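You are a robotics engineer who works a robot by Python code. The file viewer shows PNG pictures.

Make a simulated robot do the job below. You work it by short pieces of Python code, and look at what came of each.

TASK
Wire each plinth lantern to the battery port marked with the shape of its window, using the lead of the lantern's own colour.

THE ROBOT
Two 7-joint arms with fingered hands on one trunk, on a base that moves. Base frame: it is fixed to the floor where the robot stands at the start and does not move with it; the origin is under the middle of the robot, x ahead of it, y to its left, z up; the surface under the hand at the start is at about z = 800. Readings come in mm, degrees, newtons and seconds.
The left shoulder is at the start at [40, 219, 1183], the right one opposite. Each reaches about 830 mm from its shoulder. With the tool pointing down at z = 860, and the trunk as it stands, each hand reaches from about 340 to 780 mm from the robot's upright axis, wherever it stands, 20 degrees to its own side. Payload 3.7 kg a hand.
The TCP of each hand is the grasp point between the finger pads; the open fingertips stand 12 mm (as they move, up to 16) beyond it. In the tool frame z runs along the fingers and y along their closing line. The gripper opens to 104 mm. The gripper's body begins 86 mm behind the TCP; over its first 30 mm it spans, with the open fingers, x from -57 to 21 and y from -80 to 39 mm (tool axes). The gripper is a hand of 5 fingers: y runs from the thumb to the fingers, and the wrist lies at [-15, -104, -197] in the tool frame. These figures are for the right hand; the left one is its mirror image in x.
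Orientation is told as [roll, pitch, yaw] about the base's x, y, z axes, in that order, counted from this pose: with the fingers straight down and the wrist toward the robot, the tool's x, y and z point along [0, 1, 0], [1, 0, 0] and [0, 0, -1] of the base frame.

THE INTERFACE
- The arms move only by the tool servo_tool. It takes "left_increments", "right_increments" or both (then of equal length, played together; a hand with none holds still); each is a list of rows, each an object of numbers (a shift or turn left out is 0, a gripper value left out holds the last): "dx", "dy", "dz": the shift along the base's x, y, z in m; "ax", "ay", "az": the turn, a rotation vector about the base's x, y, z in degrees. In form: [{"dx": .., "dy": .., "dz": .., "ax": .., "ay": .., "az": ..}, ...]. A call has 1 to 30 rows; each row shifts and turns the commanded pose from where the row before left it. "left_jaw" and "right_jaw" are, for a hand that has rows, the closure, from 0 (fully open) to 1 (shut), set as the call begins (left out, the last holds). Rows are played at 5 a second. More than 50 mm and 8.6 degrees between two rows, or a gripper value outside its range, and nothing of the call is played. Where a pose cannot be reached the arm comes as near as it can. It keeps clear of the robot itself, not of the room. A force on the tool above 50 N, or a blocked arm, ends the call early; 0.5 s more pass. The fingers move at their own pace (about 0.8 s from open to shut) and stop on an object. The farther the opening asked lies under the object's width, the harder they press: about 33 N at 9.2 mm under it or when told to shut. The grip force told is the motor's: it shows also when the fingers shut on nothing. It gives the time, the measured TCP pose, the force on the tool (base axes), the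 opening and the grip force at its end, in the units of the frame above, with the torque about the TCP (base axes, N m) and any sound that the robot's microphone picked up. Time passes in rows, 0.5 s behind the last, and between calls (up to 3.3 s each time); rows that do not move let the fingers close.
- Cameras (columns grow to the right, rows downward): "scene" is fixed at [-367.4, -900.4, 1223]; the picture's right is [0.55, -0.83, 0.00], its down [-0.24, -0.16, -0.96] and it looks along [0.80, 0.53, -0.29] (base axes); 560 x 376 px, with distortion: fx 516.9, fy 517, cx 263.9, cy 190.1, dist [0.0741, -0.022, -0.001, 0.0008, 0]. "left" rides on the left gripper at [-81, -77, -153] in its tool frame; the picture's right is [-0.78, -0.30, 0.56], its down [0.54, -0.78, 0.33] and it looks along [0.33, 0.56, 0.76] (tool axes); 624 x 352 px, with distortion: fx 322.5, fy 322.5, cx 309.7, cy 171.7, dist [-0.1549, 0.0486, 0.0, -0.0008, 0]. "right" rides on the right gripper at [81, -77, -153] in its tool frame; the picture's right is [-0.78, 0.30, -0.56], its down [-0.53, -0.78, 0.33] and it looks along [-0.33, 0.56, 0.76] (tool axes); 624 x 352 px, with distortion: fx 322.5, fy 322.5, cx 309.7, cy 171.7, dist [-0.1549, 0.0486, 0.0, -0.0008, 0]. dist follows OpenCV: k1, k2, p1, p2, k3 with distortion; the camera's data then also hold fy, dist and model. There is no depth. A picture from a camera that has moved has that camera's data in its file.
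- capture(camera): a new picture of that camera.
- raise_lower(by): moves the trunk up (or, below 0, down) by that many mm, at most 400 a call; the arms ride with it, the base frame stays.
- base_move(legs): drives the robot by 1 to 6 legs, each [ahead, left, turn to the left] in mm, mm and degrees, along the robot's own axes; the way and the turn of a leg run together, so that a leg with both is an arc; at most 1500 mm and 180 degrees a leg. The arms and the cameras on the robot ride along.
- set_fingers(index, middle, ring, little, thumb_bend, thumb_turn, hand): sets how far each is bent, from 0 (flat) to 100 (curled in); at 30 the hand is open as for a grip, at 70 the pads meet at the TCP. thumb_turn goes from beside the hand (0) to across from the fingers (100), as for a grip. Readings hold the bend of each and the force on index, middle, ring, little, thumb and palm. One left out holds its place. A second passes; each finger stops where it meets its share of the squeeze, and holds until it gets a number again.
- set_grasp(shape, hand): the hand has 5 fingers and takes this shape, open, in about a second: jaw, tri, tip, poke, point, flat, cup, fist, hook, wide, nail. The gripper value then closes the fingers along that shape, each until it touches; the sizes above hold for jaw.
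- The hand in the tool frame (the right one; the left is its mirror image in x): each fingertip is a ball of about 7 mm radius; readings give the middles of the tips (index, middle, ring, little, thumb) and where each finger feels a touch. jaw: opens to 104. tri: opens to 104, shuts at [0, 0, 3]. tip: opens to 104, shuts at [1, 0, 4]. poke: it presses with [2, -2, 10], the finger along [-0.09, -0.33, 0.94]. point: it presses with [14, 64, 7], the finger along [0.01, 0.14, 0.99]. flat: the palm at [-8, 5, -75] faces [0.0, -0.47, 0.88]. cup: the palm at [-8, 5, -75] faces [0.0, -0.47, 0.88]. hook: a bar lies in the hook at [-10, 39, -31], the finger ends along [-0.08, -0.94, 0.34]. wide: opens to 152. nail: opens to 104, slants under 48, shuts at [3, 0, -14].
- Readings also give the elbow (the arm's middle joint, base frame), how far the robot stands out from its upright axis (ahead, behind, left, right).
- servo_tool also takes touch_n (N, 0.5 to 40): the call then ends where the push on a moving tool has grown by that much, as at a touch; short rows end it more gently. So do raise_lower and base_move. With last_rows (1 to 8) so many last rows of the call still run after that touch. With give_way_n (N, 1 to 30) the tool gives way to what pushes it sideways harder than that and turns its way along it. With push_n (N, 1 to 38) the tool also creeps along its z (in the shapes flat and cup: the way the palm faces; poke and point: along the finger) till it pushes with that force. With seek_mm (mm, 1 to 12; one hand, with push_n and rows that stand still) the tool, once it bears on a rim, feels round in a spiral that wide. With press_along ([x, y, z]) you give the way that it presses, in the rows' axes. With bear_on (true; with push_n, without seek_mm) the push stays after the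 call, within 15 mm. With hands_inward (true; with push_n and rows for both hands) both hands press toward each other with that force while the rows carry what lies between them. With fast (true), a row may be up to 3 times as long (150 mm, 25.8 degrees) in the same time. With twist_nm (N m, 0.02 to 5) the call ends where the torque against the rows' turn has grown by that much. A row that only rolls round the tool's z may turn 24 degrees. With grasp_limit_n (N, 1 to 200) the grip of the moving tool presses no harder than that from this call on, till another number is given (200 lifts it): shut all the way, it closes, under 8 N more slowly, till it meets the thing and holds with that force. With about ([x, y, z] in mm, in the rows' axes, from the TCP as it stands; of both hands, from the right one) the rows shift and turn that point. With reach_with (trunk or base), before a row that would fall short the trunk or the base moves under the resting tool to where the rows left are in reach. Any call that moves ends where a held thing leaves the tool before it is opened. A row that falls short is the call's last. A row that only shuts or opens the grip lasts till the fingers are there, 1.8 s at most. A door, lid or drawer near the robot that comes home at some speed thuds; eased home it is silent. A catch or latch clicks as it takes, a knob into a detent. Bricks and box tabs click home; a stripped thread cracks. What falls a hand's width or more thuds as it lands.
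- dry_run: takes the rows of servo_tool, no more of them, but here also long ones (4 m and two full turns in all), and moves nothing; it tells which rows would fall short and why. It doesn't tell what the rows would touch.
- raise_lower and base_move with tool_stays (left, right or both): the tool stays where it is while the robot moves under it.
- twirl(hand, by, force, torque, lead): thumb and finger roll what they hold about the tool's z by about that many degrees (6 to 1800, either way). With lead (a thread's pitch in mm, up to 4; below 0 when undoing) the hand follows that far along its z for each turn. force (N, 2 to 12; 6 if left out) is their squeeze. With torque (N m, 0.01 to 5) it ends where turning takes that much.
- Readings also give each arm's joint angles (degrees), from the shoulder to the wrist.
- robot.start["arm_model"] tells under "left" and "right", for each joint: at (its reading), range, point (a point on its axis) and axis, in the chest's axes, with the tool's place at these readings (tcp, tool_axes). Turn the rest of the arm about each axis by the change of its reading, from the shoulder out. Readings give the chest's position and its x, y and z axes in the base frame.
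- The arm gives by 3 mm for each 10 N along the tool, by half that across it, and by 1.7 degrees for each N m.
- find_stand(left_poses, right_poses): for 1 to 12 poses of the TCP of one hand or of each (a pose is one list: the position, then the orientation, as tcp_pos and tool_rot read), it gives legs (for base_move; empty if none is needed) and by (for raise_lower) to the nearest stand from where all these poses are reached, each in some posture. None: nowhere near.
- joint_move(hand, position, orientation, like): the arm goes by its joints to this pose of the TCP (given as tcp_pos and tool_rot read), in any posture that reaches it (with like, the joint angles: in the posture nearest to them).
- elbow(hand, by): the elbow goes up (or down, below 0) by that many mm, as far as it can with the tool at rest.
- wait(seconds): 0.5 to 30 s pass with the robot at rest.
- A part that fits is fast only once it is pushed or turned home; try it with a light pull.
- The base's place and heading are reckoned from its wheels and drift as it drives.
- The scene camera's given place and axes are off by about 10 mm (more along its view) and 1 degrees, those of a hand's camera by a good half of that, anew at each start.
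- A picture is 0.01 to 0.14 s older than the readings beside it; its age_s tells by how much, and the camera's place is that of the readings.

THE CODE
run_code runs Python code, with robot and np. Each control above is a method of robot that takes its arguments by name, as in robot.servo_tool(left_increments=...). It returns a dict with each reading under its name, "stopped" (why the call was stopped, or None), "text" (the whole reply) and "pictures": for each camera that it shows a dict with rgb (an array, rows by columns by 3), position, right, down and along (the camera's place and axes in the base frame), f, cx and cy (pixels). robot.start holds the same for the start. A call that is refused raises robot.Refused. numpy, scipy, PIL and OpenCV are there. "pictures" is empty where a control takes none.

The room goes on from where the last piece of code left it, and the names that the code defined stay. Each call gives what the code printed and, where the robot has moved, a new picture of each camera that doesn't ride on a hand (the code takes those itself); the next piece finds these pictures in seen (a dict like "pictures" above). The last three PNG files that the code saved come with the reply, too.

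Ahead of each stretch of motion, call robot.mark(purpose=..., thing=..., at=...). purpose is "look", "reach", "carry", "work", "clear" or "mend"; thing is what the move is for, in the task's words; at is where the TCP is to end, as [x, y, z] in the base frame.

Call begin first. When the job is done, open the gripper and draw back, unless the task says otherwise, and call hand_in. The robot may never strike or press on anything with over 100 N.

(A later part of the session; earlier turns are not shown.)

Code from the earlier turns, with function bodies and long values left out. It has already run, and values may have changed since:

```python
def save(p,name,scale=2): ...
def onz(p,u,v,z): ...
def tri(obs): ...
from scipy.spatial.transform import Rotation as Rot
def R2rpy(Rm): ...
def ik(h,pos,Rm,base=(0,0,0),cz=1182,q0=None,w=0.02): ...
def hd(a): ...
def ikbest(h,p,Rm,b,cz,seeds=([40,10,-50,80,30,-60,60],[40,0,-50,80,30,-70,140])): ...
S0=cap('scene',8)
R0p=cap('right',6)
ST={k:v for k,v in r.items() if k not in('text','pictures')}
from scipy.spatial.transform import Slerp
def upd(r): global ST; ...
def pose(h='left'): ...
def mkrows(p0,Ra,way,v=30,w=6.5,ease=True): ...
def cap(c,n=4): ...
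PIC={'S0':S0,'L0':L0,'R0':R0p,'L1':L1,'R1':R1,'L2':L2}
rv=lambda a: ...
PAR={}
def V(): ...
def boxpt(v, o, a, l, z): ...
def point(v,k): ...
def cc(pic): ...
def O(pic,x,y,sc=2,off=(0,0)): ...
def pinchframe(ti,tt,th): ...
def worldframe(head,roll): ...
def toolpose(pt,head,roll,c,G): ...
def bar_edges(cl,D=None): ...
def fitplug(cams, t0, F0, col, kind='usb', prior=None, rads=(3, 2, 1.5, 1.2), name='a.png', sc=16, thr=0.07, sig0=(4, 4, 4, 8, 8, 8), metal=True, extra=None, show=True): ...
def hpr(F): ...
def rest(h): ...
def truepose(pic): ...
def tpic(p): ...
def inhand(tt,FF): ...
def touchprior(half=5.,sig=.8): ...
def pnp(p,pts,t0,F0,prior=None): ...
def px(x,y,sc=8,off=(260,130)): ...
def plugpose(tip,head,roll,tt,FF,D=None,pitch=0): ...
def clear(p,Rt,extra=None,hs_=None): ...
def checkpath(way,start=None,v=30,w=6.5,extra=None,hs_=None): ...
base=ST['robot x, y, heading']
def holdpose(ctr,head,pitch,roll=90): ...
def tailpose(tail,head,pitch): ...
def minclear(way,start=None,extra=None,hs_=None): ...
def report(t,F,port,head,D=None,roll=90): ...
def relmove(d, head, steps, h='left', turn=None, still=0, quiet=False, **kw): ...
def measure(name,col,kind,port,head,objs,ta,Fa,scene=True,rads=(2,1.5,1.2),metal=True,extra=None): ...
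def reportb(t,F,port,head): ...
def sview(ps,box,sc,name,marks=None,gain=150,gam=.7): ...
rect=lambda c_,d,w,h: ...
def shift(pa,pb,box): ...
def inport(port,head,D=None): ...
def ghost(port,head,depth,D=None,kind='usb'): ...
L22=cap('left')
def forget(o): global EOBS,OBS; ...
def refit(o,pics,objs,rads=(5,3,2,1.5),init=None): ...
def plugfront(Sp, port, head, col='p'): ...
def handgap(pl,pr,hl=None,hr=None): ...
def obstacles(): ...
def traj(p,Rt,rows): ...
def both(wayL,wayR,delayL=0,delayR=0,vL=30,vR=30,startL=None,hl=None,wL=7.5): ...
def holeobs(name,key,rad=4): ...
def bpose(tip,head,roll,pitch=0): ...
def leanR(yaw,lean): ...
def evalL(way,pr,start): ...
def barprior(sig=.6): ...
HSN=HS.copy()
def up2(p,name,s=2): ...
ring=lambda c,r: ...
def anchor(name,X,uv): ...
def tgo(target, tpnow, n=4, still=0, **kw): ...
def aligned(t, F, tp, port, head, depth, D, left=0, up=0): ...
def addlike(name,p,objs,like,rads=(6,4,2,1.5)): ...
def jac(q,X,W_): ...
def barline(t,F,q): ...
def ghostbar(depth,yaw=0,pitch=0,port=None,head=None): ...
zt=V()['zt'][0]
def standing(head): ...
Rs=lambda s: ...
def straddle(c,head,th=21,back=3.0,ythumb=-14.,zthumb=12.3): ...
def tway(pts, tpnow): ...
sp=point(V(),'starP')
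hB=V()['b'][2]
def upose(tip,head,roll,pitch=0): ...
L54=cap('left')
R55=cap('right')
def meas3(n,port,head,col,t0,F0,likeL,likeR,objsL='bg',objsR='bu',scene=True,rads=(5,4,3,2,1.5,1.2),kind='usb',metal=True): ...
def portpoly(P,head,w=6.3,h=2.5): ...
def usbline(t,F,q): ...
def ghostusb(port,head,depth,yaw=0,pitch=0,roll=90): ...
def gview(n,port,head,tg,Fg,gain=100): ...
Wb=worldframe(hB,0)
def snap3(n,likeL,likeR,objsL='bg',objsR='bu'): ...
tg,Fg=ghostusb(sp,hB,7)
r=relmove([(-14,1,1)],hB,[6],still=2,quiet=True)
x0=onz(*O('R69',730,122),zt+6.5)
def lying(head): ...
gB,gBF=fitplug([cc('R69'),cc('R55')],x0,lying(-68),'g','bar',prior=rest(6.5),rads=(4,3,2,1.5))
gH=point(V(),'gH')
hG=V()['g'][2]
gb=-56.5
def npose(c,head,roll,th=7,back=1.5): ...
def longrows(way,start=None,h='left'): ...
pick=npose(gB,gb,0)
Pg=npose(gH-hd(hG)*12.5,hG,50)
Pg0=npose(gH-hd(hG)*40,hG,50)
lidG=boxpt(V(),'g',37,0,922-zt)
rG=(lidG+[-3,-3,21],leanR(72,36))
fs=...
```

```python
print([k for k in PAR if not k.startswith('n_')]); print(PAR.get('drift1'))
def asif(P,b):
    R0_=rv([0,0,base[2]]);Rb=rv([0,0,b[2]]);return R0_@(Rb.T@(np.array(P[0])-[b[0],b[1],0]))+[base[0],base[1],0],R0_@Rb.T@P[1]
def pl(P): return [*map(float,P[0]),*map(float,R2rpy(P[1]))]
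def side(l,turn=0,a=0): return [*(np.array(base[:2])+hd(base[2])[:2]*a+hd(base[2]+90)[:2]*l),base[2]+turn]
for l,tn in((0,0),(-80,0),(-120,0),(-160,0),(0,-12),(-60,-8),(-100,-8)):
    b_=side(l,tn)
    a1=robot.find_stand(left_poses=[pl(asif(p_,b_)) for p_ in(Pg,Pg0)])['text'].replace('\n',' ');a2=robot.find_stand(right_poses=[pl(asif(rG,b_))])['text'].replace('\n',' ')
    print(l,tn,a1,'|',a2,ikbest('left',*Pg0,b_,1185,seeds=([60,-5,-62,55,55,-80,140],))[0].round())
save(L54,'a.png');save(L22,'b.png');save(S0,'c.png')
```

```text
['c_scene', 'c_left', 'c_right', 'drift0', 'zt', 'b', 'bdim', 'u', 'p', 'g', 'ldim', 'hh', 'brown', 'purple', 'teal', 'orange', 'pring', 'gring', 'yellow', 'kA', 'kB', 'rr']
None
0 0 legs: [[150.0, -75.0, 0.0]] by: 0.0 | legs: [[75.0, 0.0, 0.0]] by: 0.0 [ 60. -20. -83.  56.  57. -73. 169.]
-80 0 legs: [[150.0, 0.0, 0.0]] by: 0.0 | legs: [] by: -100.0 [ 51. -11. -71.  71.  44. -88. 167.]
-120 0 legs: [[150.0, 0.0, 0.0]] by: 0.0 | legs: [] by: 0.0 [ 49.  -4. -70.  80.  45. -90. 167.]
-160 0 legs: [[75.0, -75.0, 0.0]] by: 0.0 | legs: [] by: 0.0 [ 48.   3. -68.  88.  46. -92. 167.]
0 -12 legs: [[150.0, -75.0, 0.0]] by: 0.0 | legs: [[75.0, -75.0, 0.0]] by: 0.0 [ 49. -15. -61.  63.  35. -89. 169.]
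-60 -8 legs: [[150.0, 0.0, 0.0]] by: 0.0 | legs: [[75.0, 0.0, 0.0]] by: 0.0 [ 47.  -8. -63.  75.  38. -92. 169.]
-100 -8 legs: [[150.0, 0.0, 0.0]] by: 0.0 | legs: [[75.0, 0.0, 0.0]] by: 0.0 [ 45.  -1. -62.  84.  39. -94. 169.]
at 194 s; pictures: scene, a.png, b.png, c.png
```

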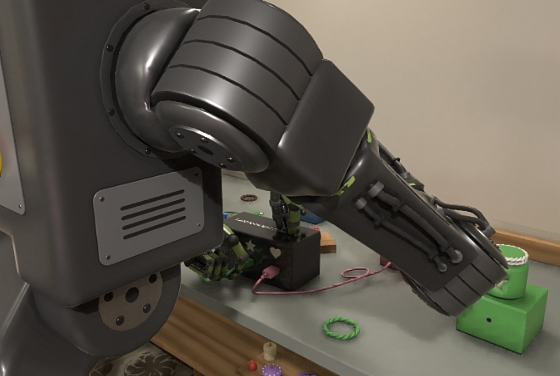

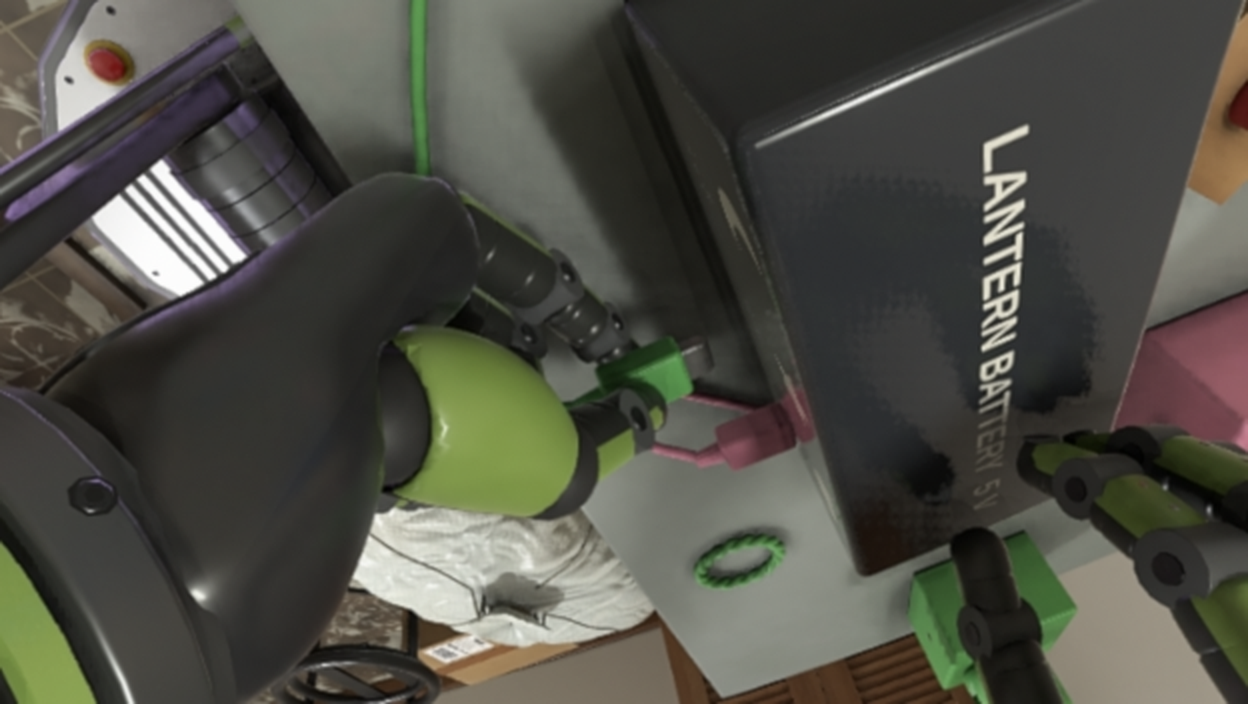

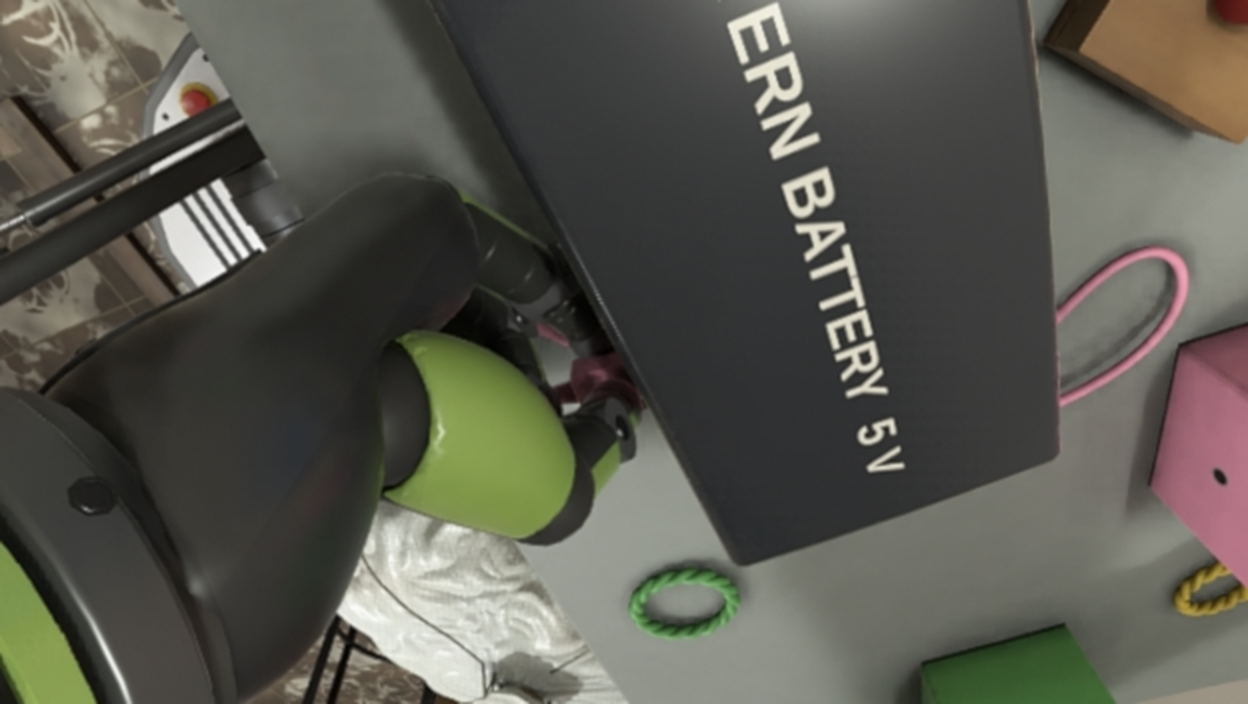

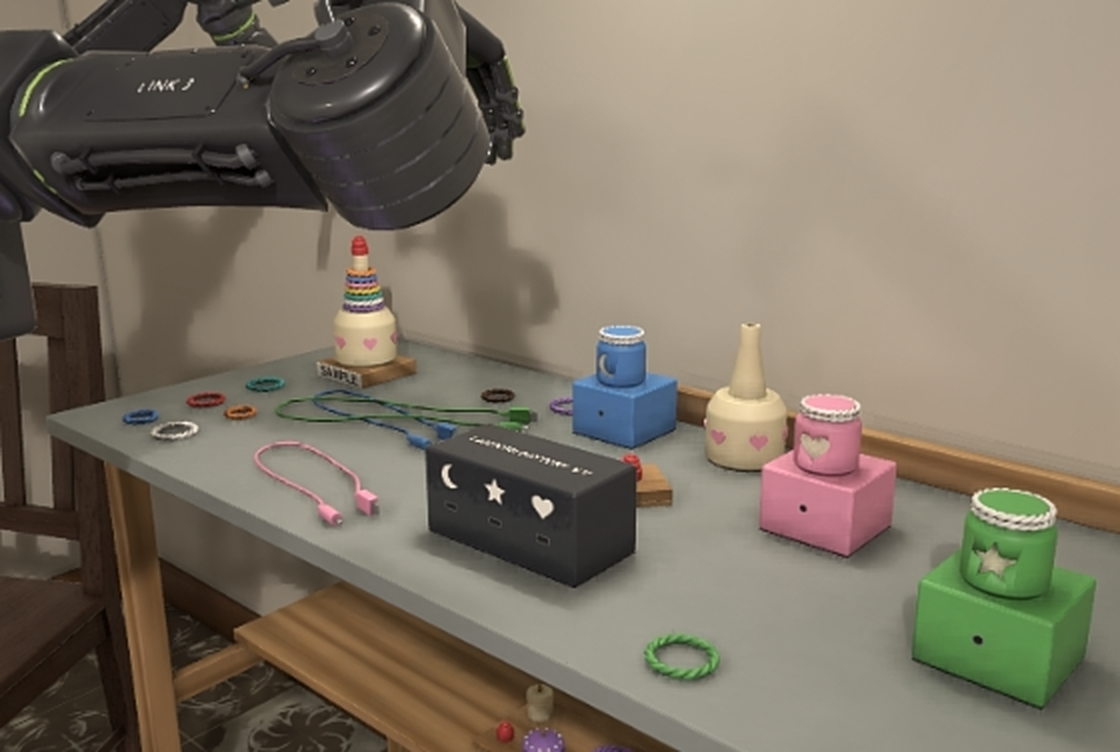

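```python
addlike('L54',L54,'bg','L55')
print('right corner',onz(*O('L54',722,695),zt),'left corner',onz(*O('S0',48,416),zt))
# left front leg in S0
for z in(700,600,500,400): print(z,onz(*O('S0',112,500),z),onz(*O('S0',150,500),z))
Rb=rv([0,0,base[2]]);tob=lambda X:Rb.T@(X-[base[0],base[1],0])
for z in(150,200,250,300,350):
    print(z,'R0',[onz(*O('R0',*u),z)[:2].round() for u in((0,515),(55,535),(103,620),(100,700))],'R55',[tob(onz(*O('R55',*u),z))[:2].round() for u in((0,425),(78,500),(62,700))],'L54',[tob(onz(*O('L54',*u),z))[:2].round() for u in((40,70),(45,150),(100,245))])
print('button',tri([O('L54',107,62),O('L22',197,100)]),'knot',tri([O('L54',505,600),O('L22',520,690)]))
print('bag edge',[onz(*O('L54',*u),z).round() for u in((380,520),(580,520)) for z in(0,200,400)])
print(robot.start.get('stands out'))
sview([L54],(300,280,400,352),10,'a.png',gain=200);sview([R0p],(0,240,120,352),8,'b.png',gain=130);sview([R55],(0,180,100,352),6,'c.png',gain=130)
```

```text
L54 [ 0.01  0.66 -0.66 -0.03 -0.02  0.08] 74
right corner [ 157.8 -871.4  796.6] left corner [365.3 297.2 796.6]
700 [371.5 199.9 700. ] [395.3 158.6 700. ]
600 [513.1 410.7 600. ] [541.5 361.3 600. ]
500 [654.7 621.4 500. ] [687.7 564.1 500. ]
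400 [796.3 832.1 400. ] [833.9 766.9 400. ]
150 R0 [array([279.,   6.]), array([283., -65.]), array([ 210., -182.]), array([ 122., -237.])] R55 [array([121., 239.]), array([204., 155.]), array([213., -52.])] L54 [array([-212.,  207.]), array([-287.,  133.]), array([-336.,   -1.])]
200 R0 [array([278.,  -6.]), array([283., -74.]), array([ 213., -186.]), array([ 128., -239.])] R55 [array([132., 227.]), array([210., 148.]), array([219., -47.])] L54 [array([-177.,  209.]), array([-247.,  140.]), array([-293.,   14.])]
250 R0 [array([278., -18.]), array([282., -83.]), array([ 216., -190.]), array([ 135., -240.])] R55 [array([143., 216.]), array([217., 142.]), array([225., -42.])] L54 [array([-142.,  211.]), array([-208.,  147.]), array([-251.,   29.])]
300 R0 [array([278., -30.]), array([281., -92.]), array([ 218., -194.]), array([ 141., -242.])] R55 [array([154., 205.]), array([223., 135.]), array([232., -38.])] L54 [array([-106.,  214.]), array([-168.,  153.]), array([-208.,   44.])]
350 R0 [array([277., -42.]), array([ 281., -101.]), array([ 221., -198.]), array([ 148., -243.])] R55 [array([166., 193.]), array([230., 128.]), array([238., -33.])] L54 [array([-71., 216.]), array([-128.,  160.]), array([-165.,   59.])]
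button (array([-108.5, -261.4,  252.5]), [0.4, 0.4]) knot (array([ -347.6, -1302.2,   369.1]), [4.9, 4.9])
bag edge [array([ -722., -1325.,    -0.]), array([ -504., -1108.,   200.]), array([-287., -892.,  400.]), array([ -334., -1686.,     0.]), array([ -197., -1395.,   200.]), array([  -59., -1103.,   400.])]
[671.0, 330.0, 365.0, 604.0]
at 194 s; pictures: a.png, b.png, c.png
```

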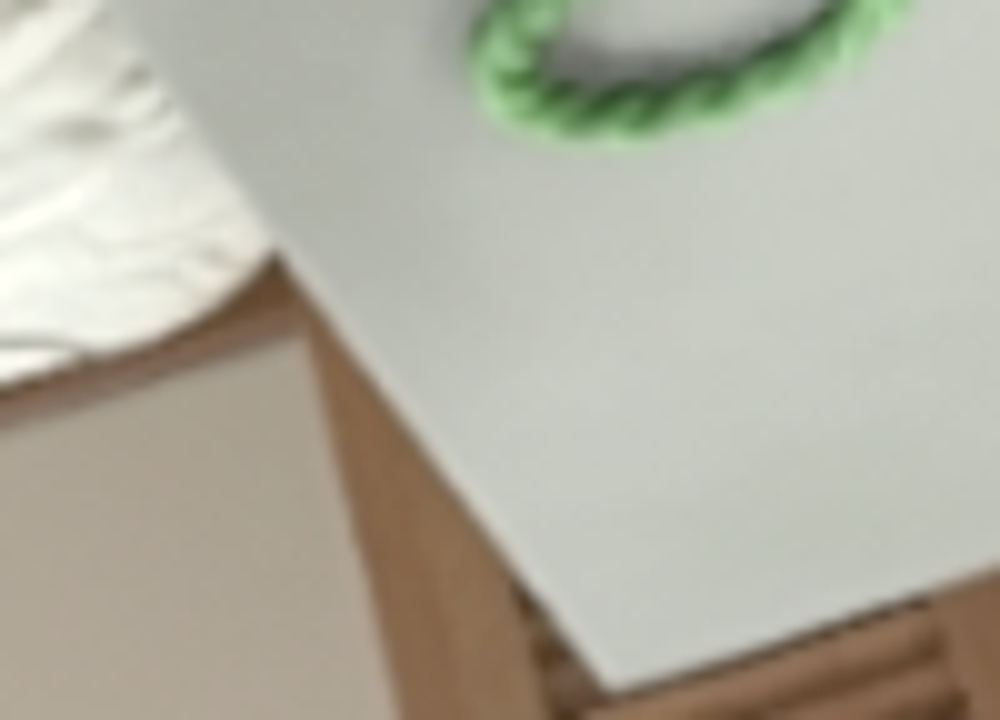

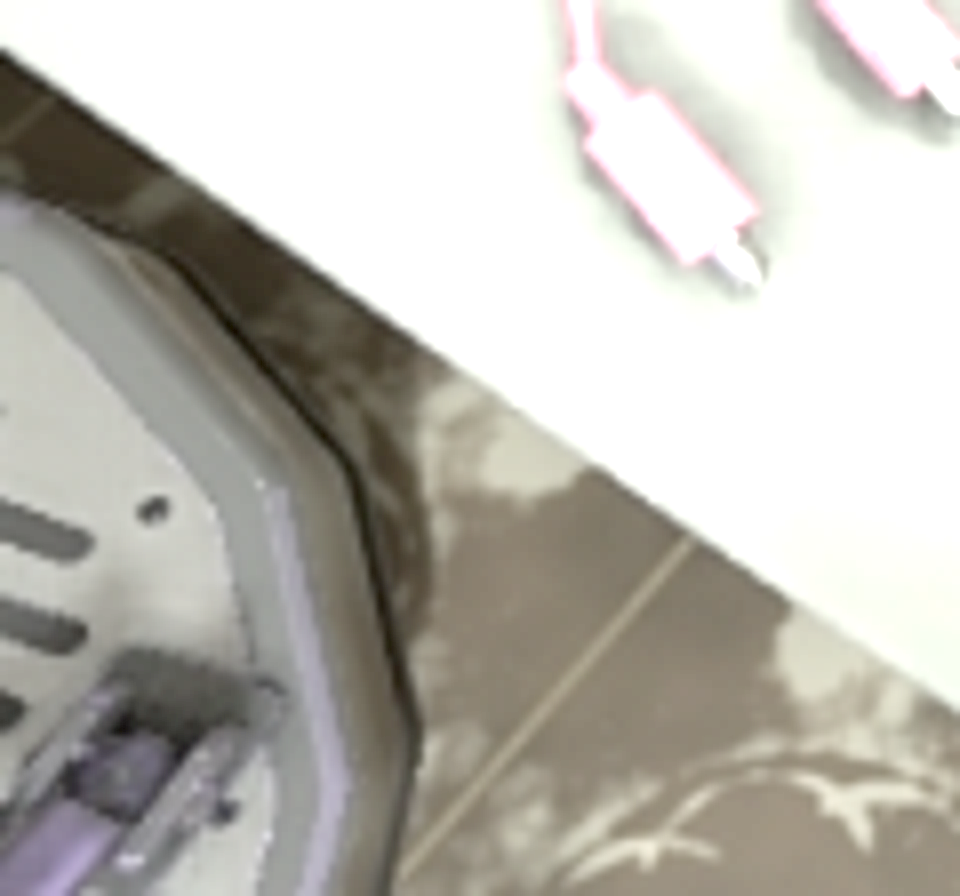

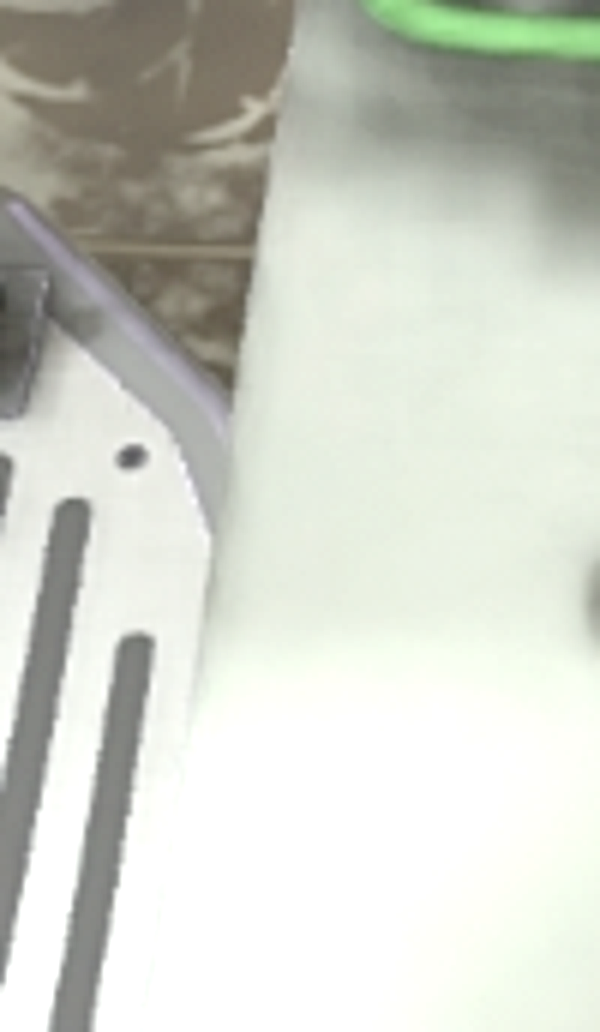

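```python
rG=(lidG+[-4,-4,24],leanR(71,36))
def npose_tip(tip,head,roll): return npose(np.array(tip,float)-hd(head)*22,head,roll)
carry=[(pick[0]+[0,0,50],pick[1]),npose([540,-255,920],-66,12),npose([400,-265,950],-78,35),npose([290,-330,960],-82,50),npose([262,-450,965],-80,55),npose([275,-600,990],-62,55),npose([300,-760,1010],-35,52),npose([298,-800,910],-16,50),Pg0,Pg]
for l,tn in((-130,0),(-170,0)):
    b_=side(l,tn);print(b_)
    wl=[asif(p_,b_) for p_ in [(pose()[0]+[0,-l+40,120],pose()[1])]+carry];wr=[asif(p_,b_) for p_ in [(pose('right')[0]+[0,l,80],pose('right')[1]),(rG[0]+[0,0,40],rG[1])]+[rG]*9]
    wl[0]=(pose()[0]+[10,60,110],pose()[1])
    print(robot.dry_run(left_increments=longrows(wl),right_increments=longrows(wr,h='right'))['text'][:900])
    q=ST['left_joint angles']
    for p_ in carry:
        q,e,_=ik('left',*p_,b_,1185,q0=q);sh=np.array([b_[0],b_[1],1185])+rv([0,0,b_[2]])@[38,221,0];print('  ',q.round(),round(e),round(np.linalg.norm(p_[0]+p_[1]@[15,-104,-197]-sh)),handgap(p_,rG,HSN)[0])
    print(ik('right',*rG,b_,1185,q0=PIC['R40']['st']['right_joint angles'])[:2])
```

```text
[np.float64(-86.6323750914109), np.float64(-590.454381008906), -9.4]
every row is in reach
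left fingertips at the last pose, as now bent (base frame): [[349.0, -677.0, 827.0], [337.0, -647.0, 861.0], [320.0, -641.0, 866.0], [308.0, -638.0, 869.0], [344.0, -682.0, 838.0]]
right fingertips at the last pose, as now bent (base frame): [[393.0, -679.0, 942.0], [410.0, -683.0, 943.0], [425.0, -688.0, 947.0], [438.0, -699.0, 958.0], [389.0, -710.0, 921.0]]
   [ 51.  45. -48.  63.  30. -62.  65.] 0 541 470
   [ 52.  56. -44.  79.  50. -77.  53.] 0 495 471
   [ 48.  69. -41.  95.  77. -94.  46.] 0 444 466
   [  45.   72.  -42.  112.   91. -102.   60.] 0 374 402
   [  52.   54.  -48.  118.   91. -108.   84.] 0 350 293
   [  60.   31.  -54.  112.   86. -108.  119.] 0 374 196
   [  68.    5.  -60.   95.   72. -105.  151.] 0 443 70
   [ 59.  -1. -69.  89.  56. -97. 169.] 0 463 44
   [ 51.  -2. -72.  82.  48. -89. 169.] 0 486 13
   [ 53.  -3. -71.  76.  49. -87. 165.] 0 506 17
(array([ 31.5,  34.8, -16.4,  84.6, 107.2, -76.7, -66.9]), np.float64(0.012593102225330676))
[np.float64(-93.1654135810758), np.float64(-629.9172674731848), -9.4]
every row is in reach
left fingertips at the last pose, as now bent (base frame): [[356.0, -637.0, 827.0], [343.0, -608.0, 861.0], [326.0, -601.0, 866.0], [314.0, -598.0, 869.0], [351.0, -643.0, 838.0]]
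right fingertips at the last pose, as now bent (base frame): [[400.0, -639.0, 942.0], [416.0, -644.0, 943.0], [432.0, -648.0, 947.0], [445.0, -659.0, 958.0], [395.0, -670.0, 921.0]]
   [ 52.  46. -46.  57.  33. -58.  59.] 0 556 470
   [ 52.  57. -43.  73.  52. -74.  46.] 0 513 471
   [ 48.  71. -40.  89.  78. -93.  39.] 0 464 466
   [  44.   76.  -42.  108.   92. -100.   52.] 0 392 402
   [  50.   61.  -47.  116.   93. -106.   77.] 0 356 293
   [  59.   38.  -52.  114.   89. -107.  114.] 0 366 196
   [  67.   11.  -59.  100.   75. -106.  150.] 0 423 70
   [ 58.   6. -68.  96.  58. -98. 168.] 0 439 44
   [ 51.   6. -72.  89.  50. -89. 169.] 0 462 13
   [ 53.   4. -71.  83.  51. -87. 165.] 0 483 17
(array([ 32. ,  31.7, -19.3,  87.5, 103.7, -72.8, -63.5]), np.float64(0.013274258380186123))
at 194 s; pictures: scene
```

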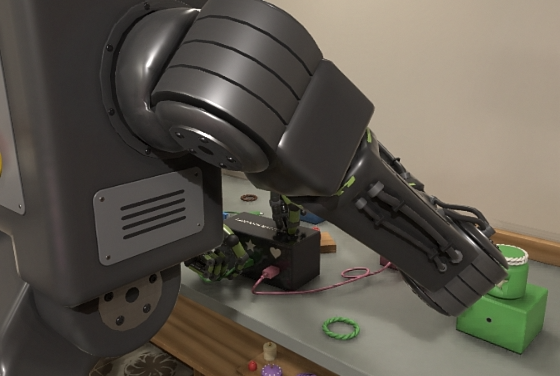

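```python
p0,Ra=pose()
w=[(p0+Wb@[-6,12,12],Ra),(p0+Wb@[-10,32,45],Ra)]
robot.mark(purpose='clear',thing='green lead, flat plug',at=[float(x) for x in w[-1][0].round()])
d=Wb@np.array([3.,-1.5,-.5])/2000
rows=[dict(dx=float(d[0]),dy=float(d[1]),dz=float(d[2]))]*2+[dict(dx=0.)]+mkrows(p0,Ra,w,14,7)[0]
print(robot.dry_run(left_increments=rows)['text'][:60])
r=upd(robot.servo_tool(left_increments=rows,left_jaw=0.79));print(r['stopped'],r['left_tcp_pos'],r['left_wrist_force'],r.get('heard'),r['left_finger forces'])
snap3(70,'L66','R66');save(L70,'a.png');save(R70,'b.png')
a1,a2=fitplug([cc('R70'),cc(S70),cc('L70')],tg,Fg,'g','usb',rads=(3,2,1.5),metal=False,name='c.png');report(a1,a2,sp,hB)
```

```text
every row is in reach
left fingertips at the last pose, as n
None [283.9, -397.8, 867.7] [-0.1, 0.2, 0.5] None [0.0, 0.1, 0.1, 0.0, 0.0, 0.0]
L70 [-0.14 -0.31  0.95 -0.03 -0.13  0.02] 32
R70 [ 0.3  -0.77  0.78 -0.18 -0.04 -0.28] 64
fit [ 0.6 -0.1  1.8  1.6  6.2 -4.4] sd [0.09 0.1  0.04 0.66 0.38 0.76] n 121 cost 53.1
tip rel port (in,left,up) [ 7.45 -0.56  1.66] turn about (in,left,up) [ 1.6 -4.4 -6.2]
at 196 s; pictures: scene, a.png, b.png, c.png
```

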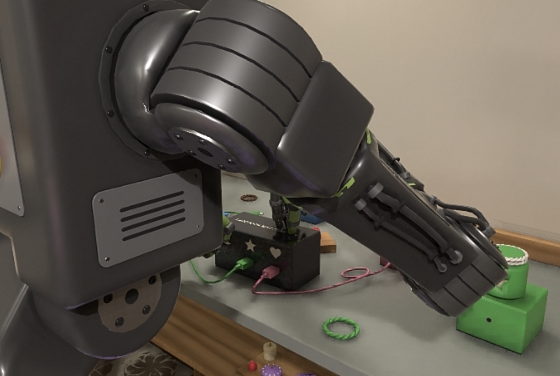

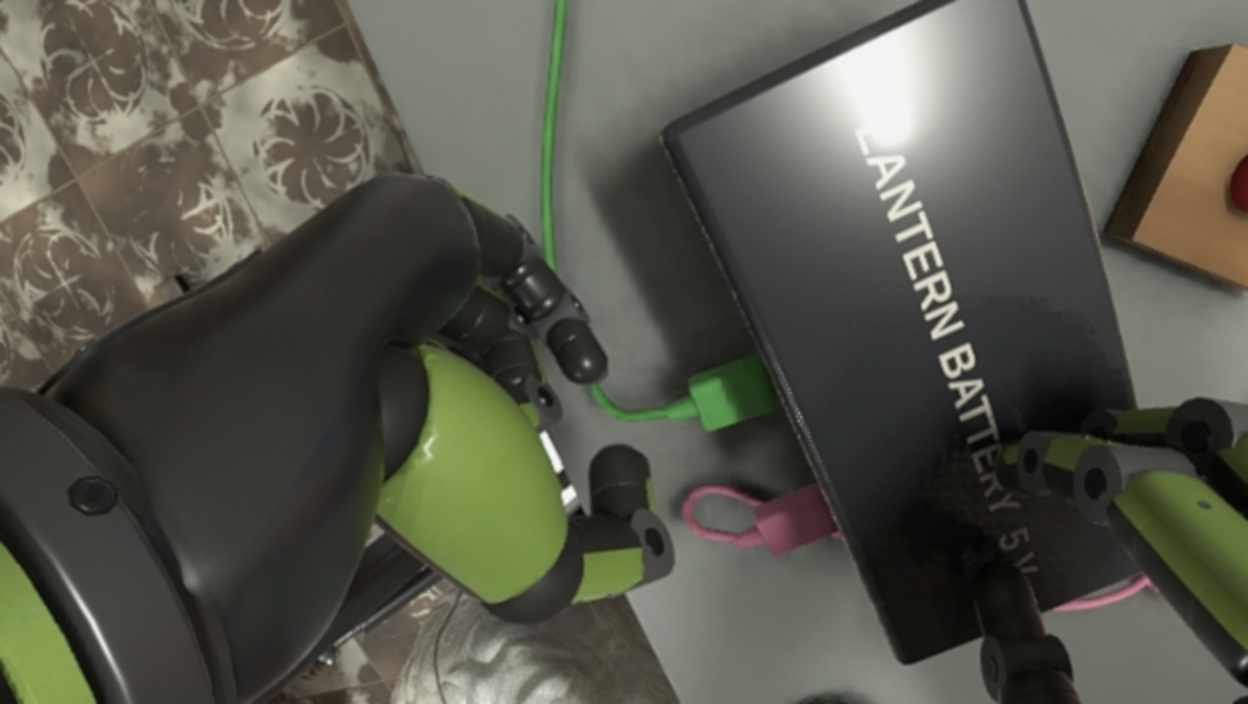

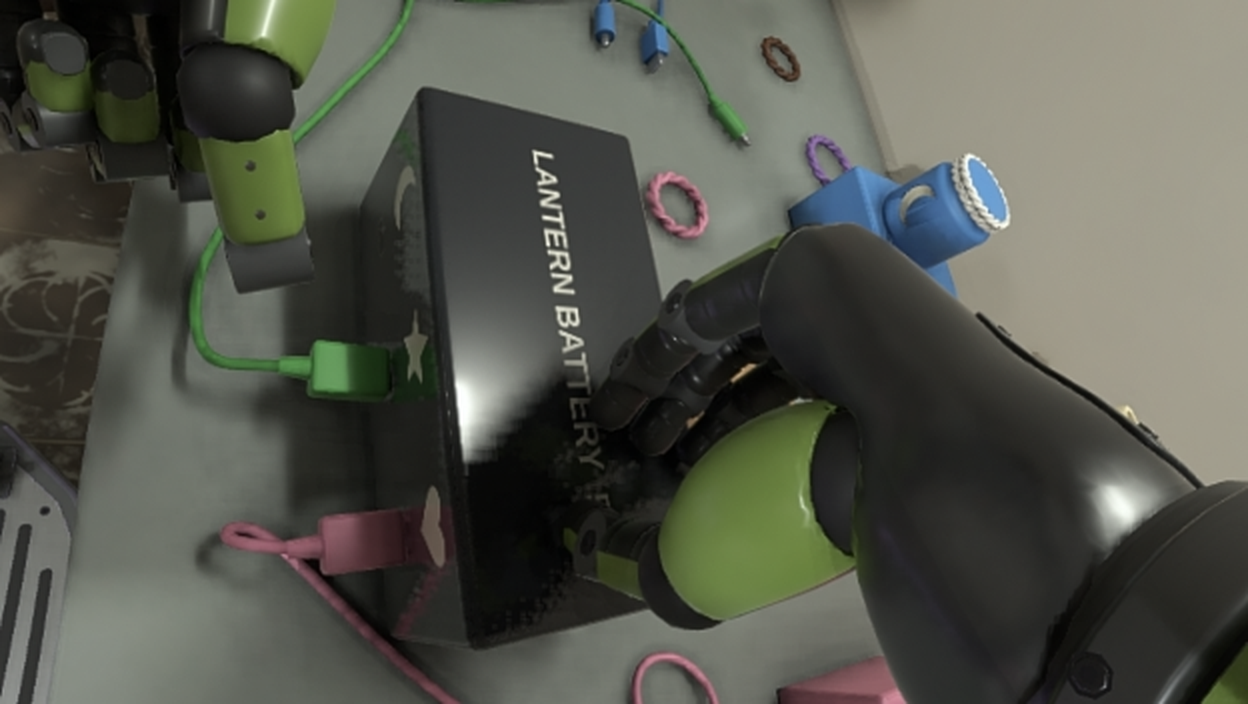

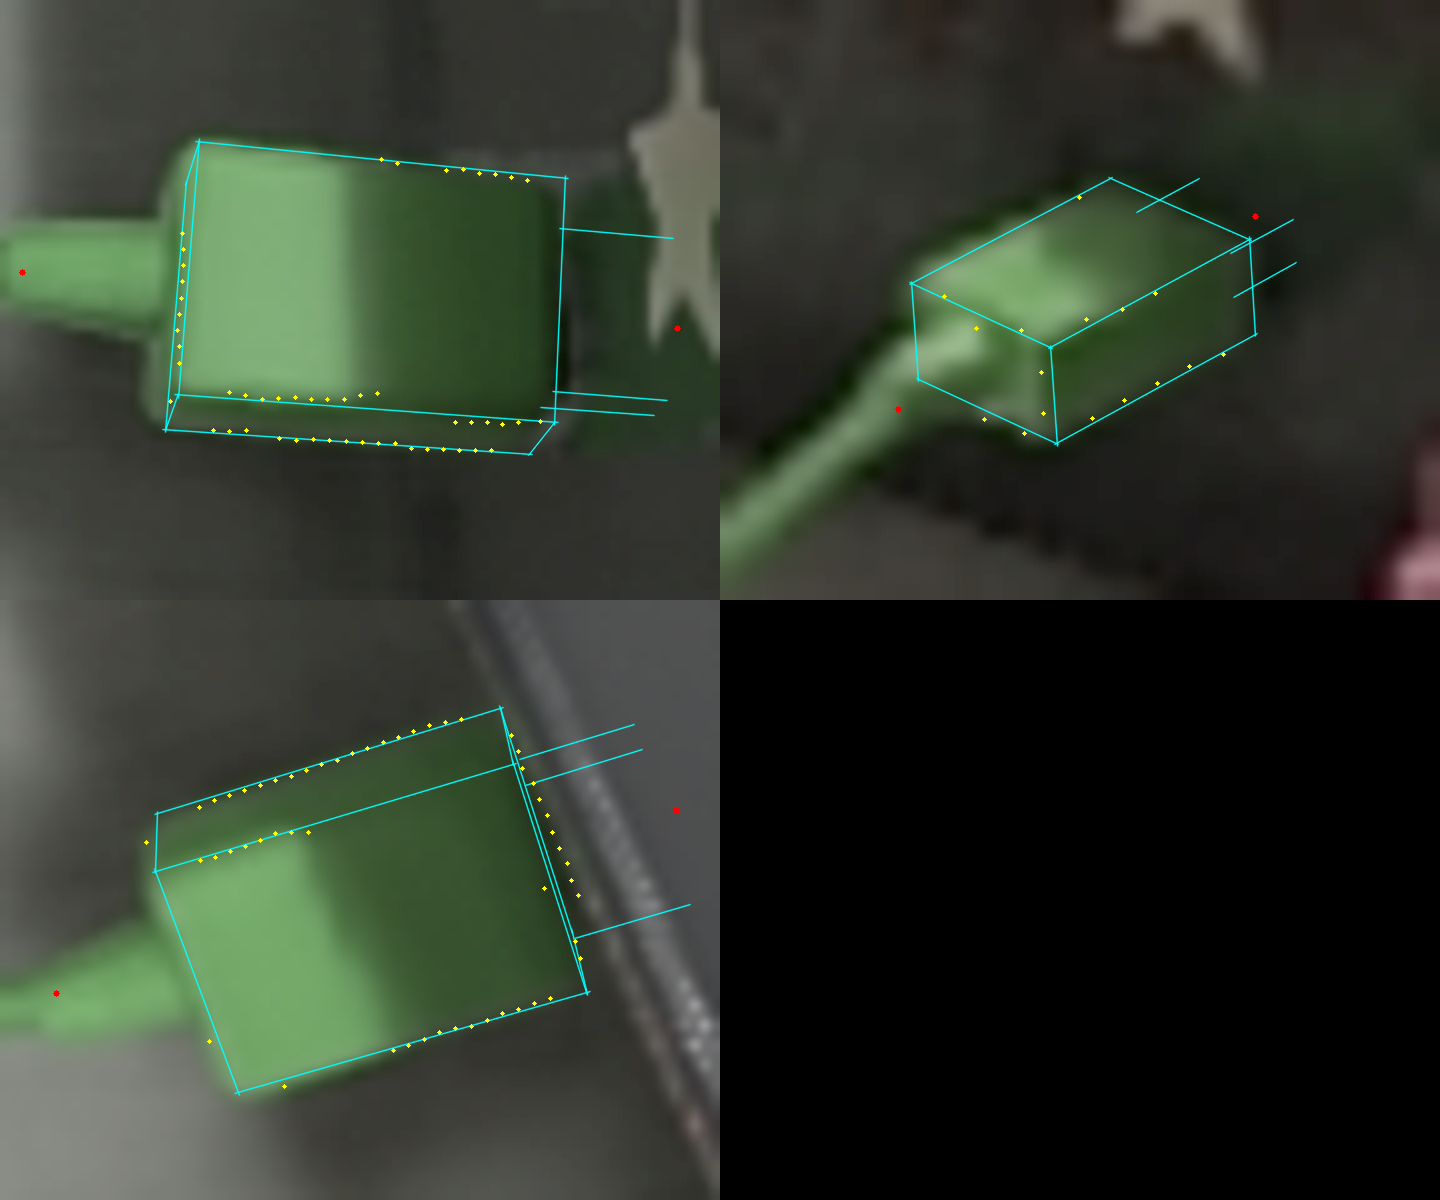

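```python
sh_=hd(base[2]+90)*130
p0,Ra=pose();sl=Slerp([0,1],Rot.from_matrix([Ra,pick[1]]));Rs=lambda s:sl(s).as_matrix()
hov=np.array([pick[0][0],pick[0][1],865.])
wayL=[(np.array([305,-330,915.]),Rs(.12)),(np.array([420,-220,925.]),Rs(.5)),(np.array([550,-145,895.]),Rs(.88)),(hov+sh_,pick[1])]
pr,Rr=pose('right');sr=Slerp([0,1],Rot.from_matrix([Rr,rG[1]]))
wayR=[(pr+[0,-4,32],Rr),(np.array([380,-560,975.]),sr(.45).as_matrix()),(rG[0]+sh_+[0,0,42],rG[1])]
rl,rr=both(wayL,wayR,0,2,vL=32,vR=22,hl=HSN)
```

```text
17 rows; hand gap [88, 94, 103, 116, 136, 168, 209, 249, 276, 300, 325, 352, 379, 409, 441, 464, 470]
clearance {'b': (np.float64(35.1), 1, 0.08)} wrist 256 535
clearance {'b': (np.float64(8.7), 8, 0.0)} wrist 420 708
every row is in reach
at 196 s; pictures: scene
```

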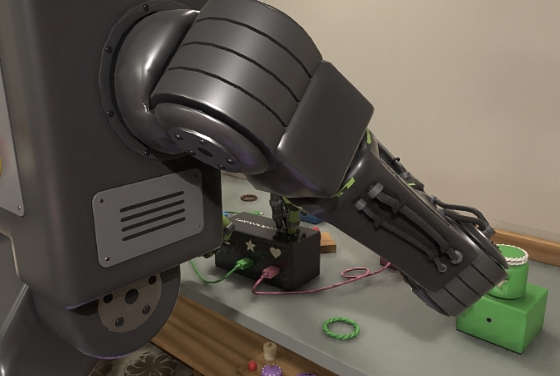

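```python
robot.mark(purpose='reach',thing='green lead, round plug',at=[float(x) for x in pick[0].round()])
r=upd(robot.servo_tool(left_increments=rl,right_increments=rr,left_jaw=.78,right_jaw=.86));print(r['stopped'],r['left_tcp_pos'],r['right_tcp_pos'],r['right_elbow'])
if r['stopped'] is None:
    r=upd(robot.base_move(legs=[[0,-130,0]]));print(r['stopped'],r['left_tcp_pos'],r['right_tcp_pos'],r['robot x, y, heading'],r['right_elbow'])
L71=cap('left');R71=cap('right');S71=cap('scene');save(L71,'a.png');save(R71,'b.png')
```

```text
stopped in row 3 (right hand): the held thing left the tool; the commanded pose is now the measured one [290.6, -373.5, 890.9] [372.1, -466.5, 895.3] [163.8, -785.4, 983.5]
at 197 s; pictures: scene, a.png, b.png
```

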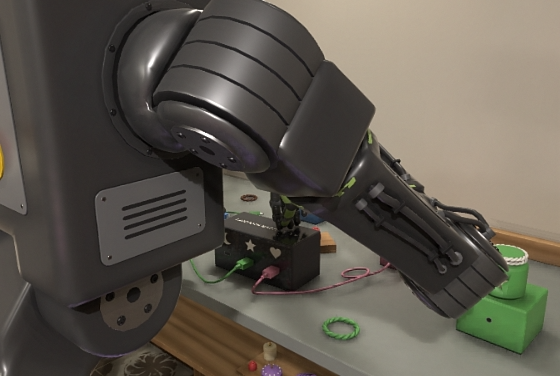

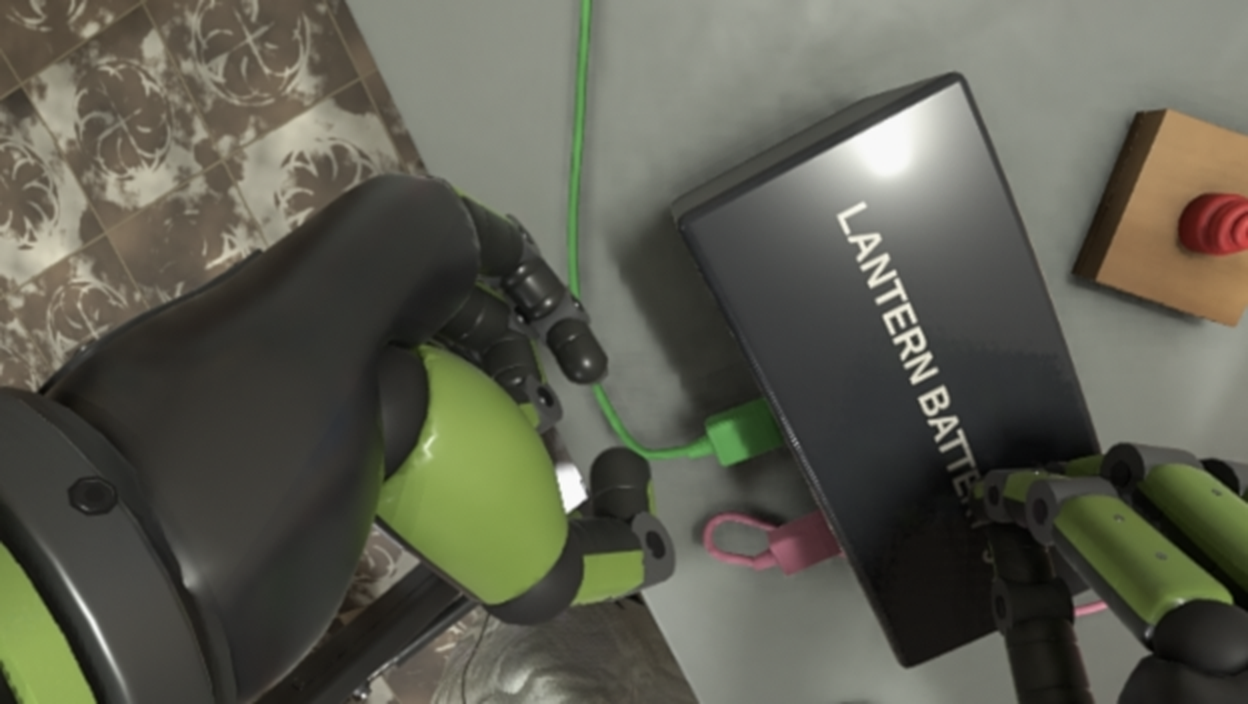

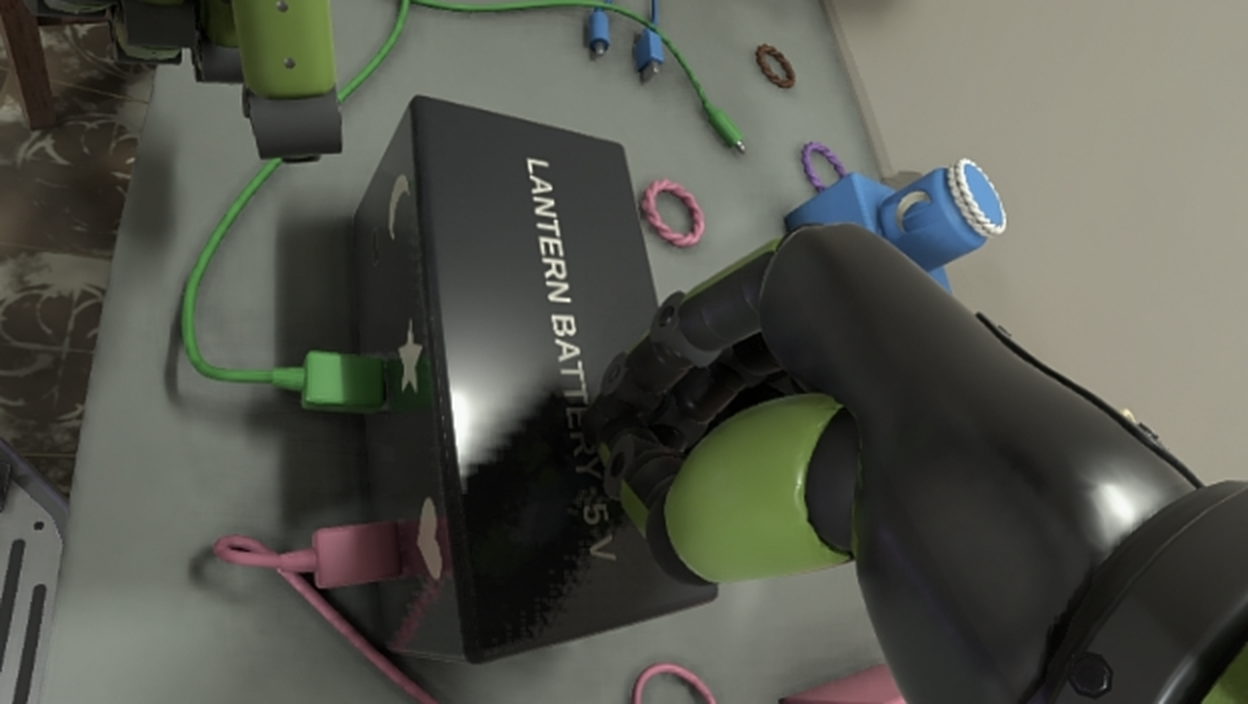

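```python
print(ST['right_opening'],ST['right_finger forces'],ST['right_wrist_force'],ST['right_fingertips'])
pr,Rr=pose('right')
wayR=[(pr+[0,-4,28],Rr),(np.array([380,-560,972.]),sr(.45).as_matrix()),(rG[0]+sh_+[0,0,38],rG[1])]
rl,rr=both(wayL,wayR,0,0,vL=32,vR=22,hl=HSN)
r=upd(robot.servo_tool(left_increments=rl,right_increments=rr,right_jaw=.84));print(r['stopped'],r['left_tcp_pos'],r['right_tcp_pos'],r['right_elbow'],r['right_opening'])
if r['stopped'] is None:
    r=upd(robot.base_move(legs=[[0,-130,0]]));print(r['stopped'],r['left_tcp_pos'],r['right_tcp_pos'],r['robot x, y, heading'],r['right_elbow'])
L72=cap('left');R72=cap('right');S72=cap('scene');save(L72,'a.png');save(R72,'b.png')
```

```text
9.9 [0.0, 0.0, 0.0, 0.1, 0.0, 0.0] [0.7, 0.4, 2.6] [[6.9, 10.8, 3.6], [-11.4, 5.8, 1.5], [-26.5, 14.7, 0.9], [-41.5, 16.9, -12.1], [1.9, 6.3, -4.7]]
16 rows; hand gap [93, 105, 125, 156, 194, 235, 269, 295, 321, 346, 373, 401, 430, 452, 464, 470]
clearance {'b': (np.float64(33.7), 1, 0.0)} wrist 254 533
clearance {'b': (np.float64(8.0), 4, 0.0)} wrist 419 708
every row is in reach
None [626.8, -111.5, 863.6] [396.5, -692.6, 984.3] [63.6, -905.5, 990.9] 16.5
stopped in leg 1: the robot was blocked (base on something outside, right, 0.11 m up); the commanded pose is now the measured one [613.6, -198.6, 865.5] [382.1, -782.5, 983.5] [-77.9, -547.5, -9.4] [52.0, -987.8, 989.6]
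at 208 s; pictures: scene, a.png, b.png
```

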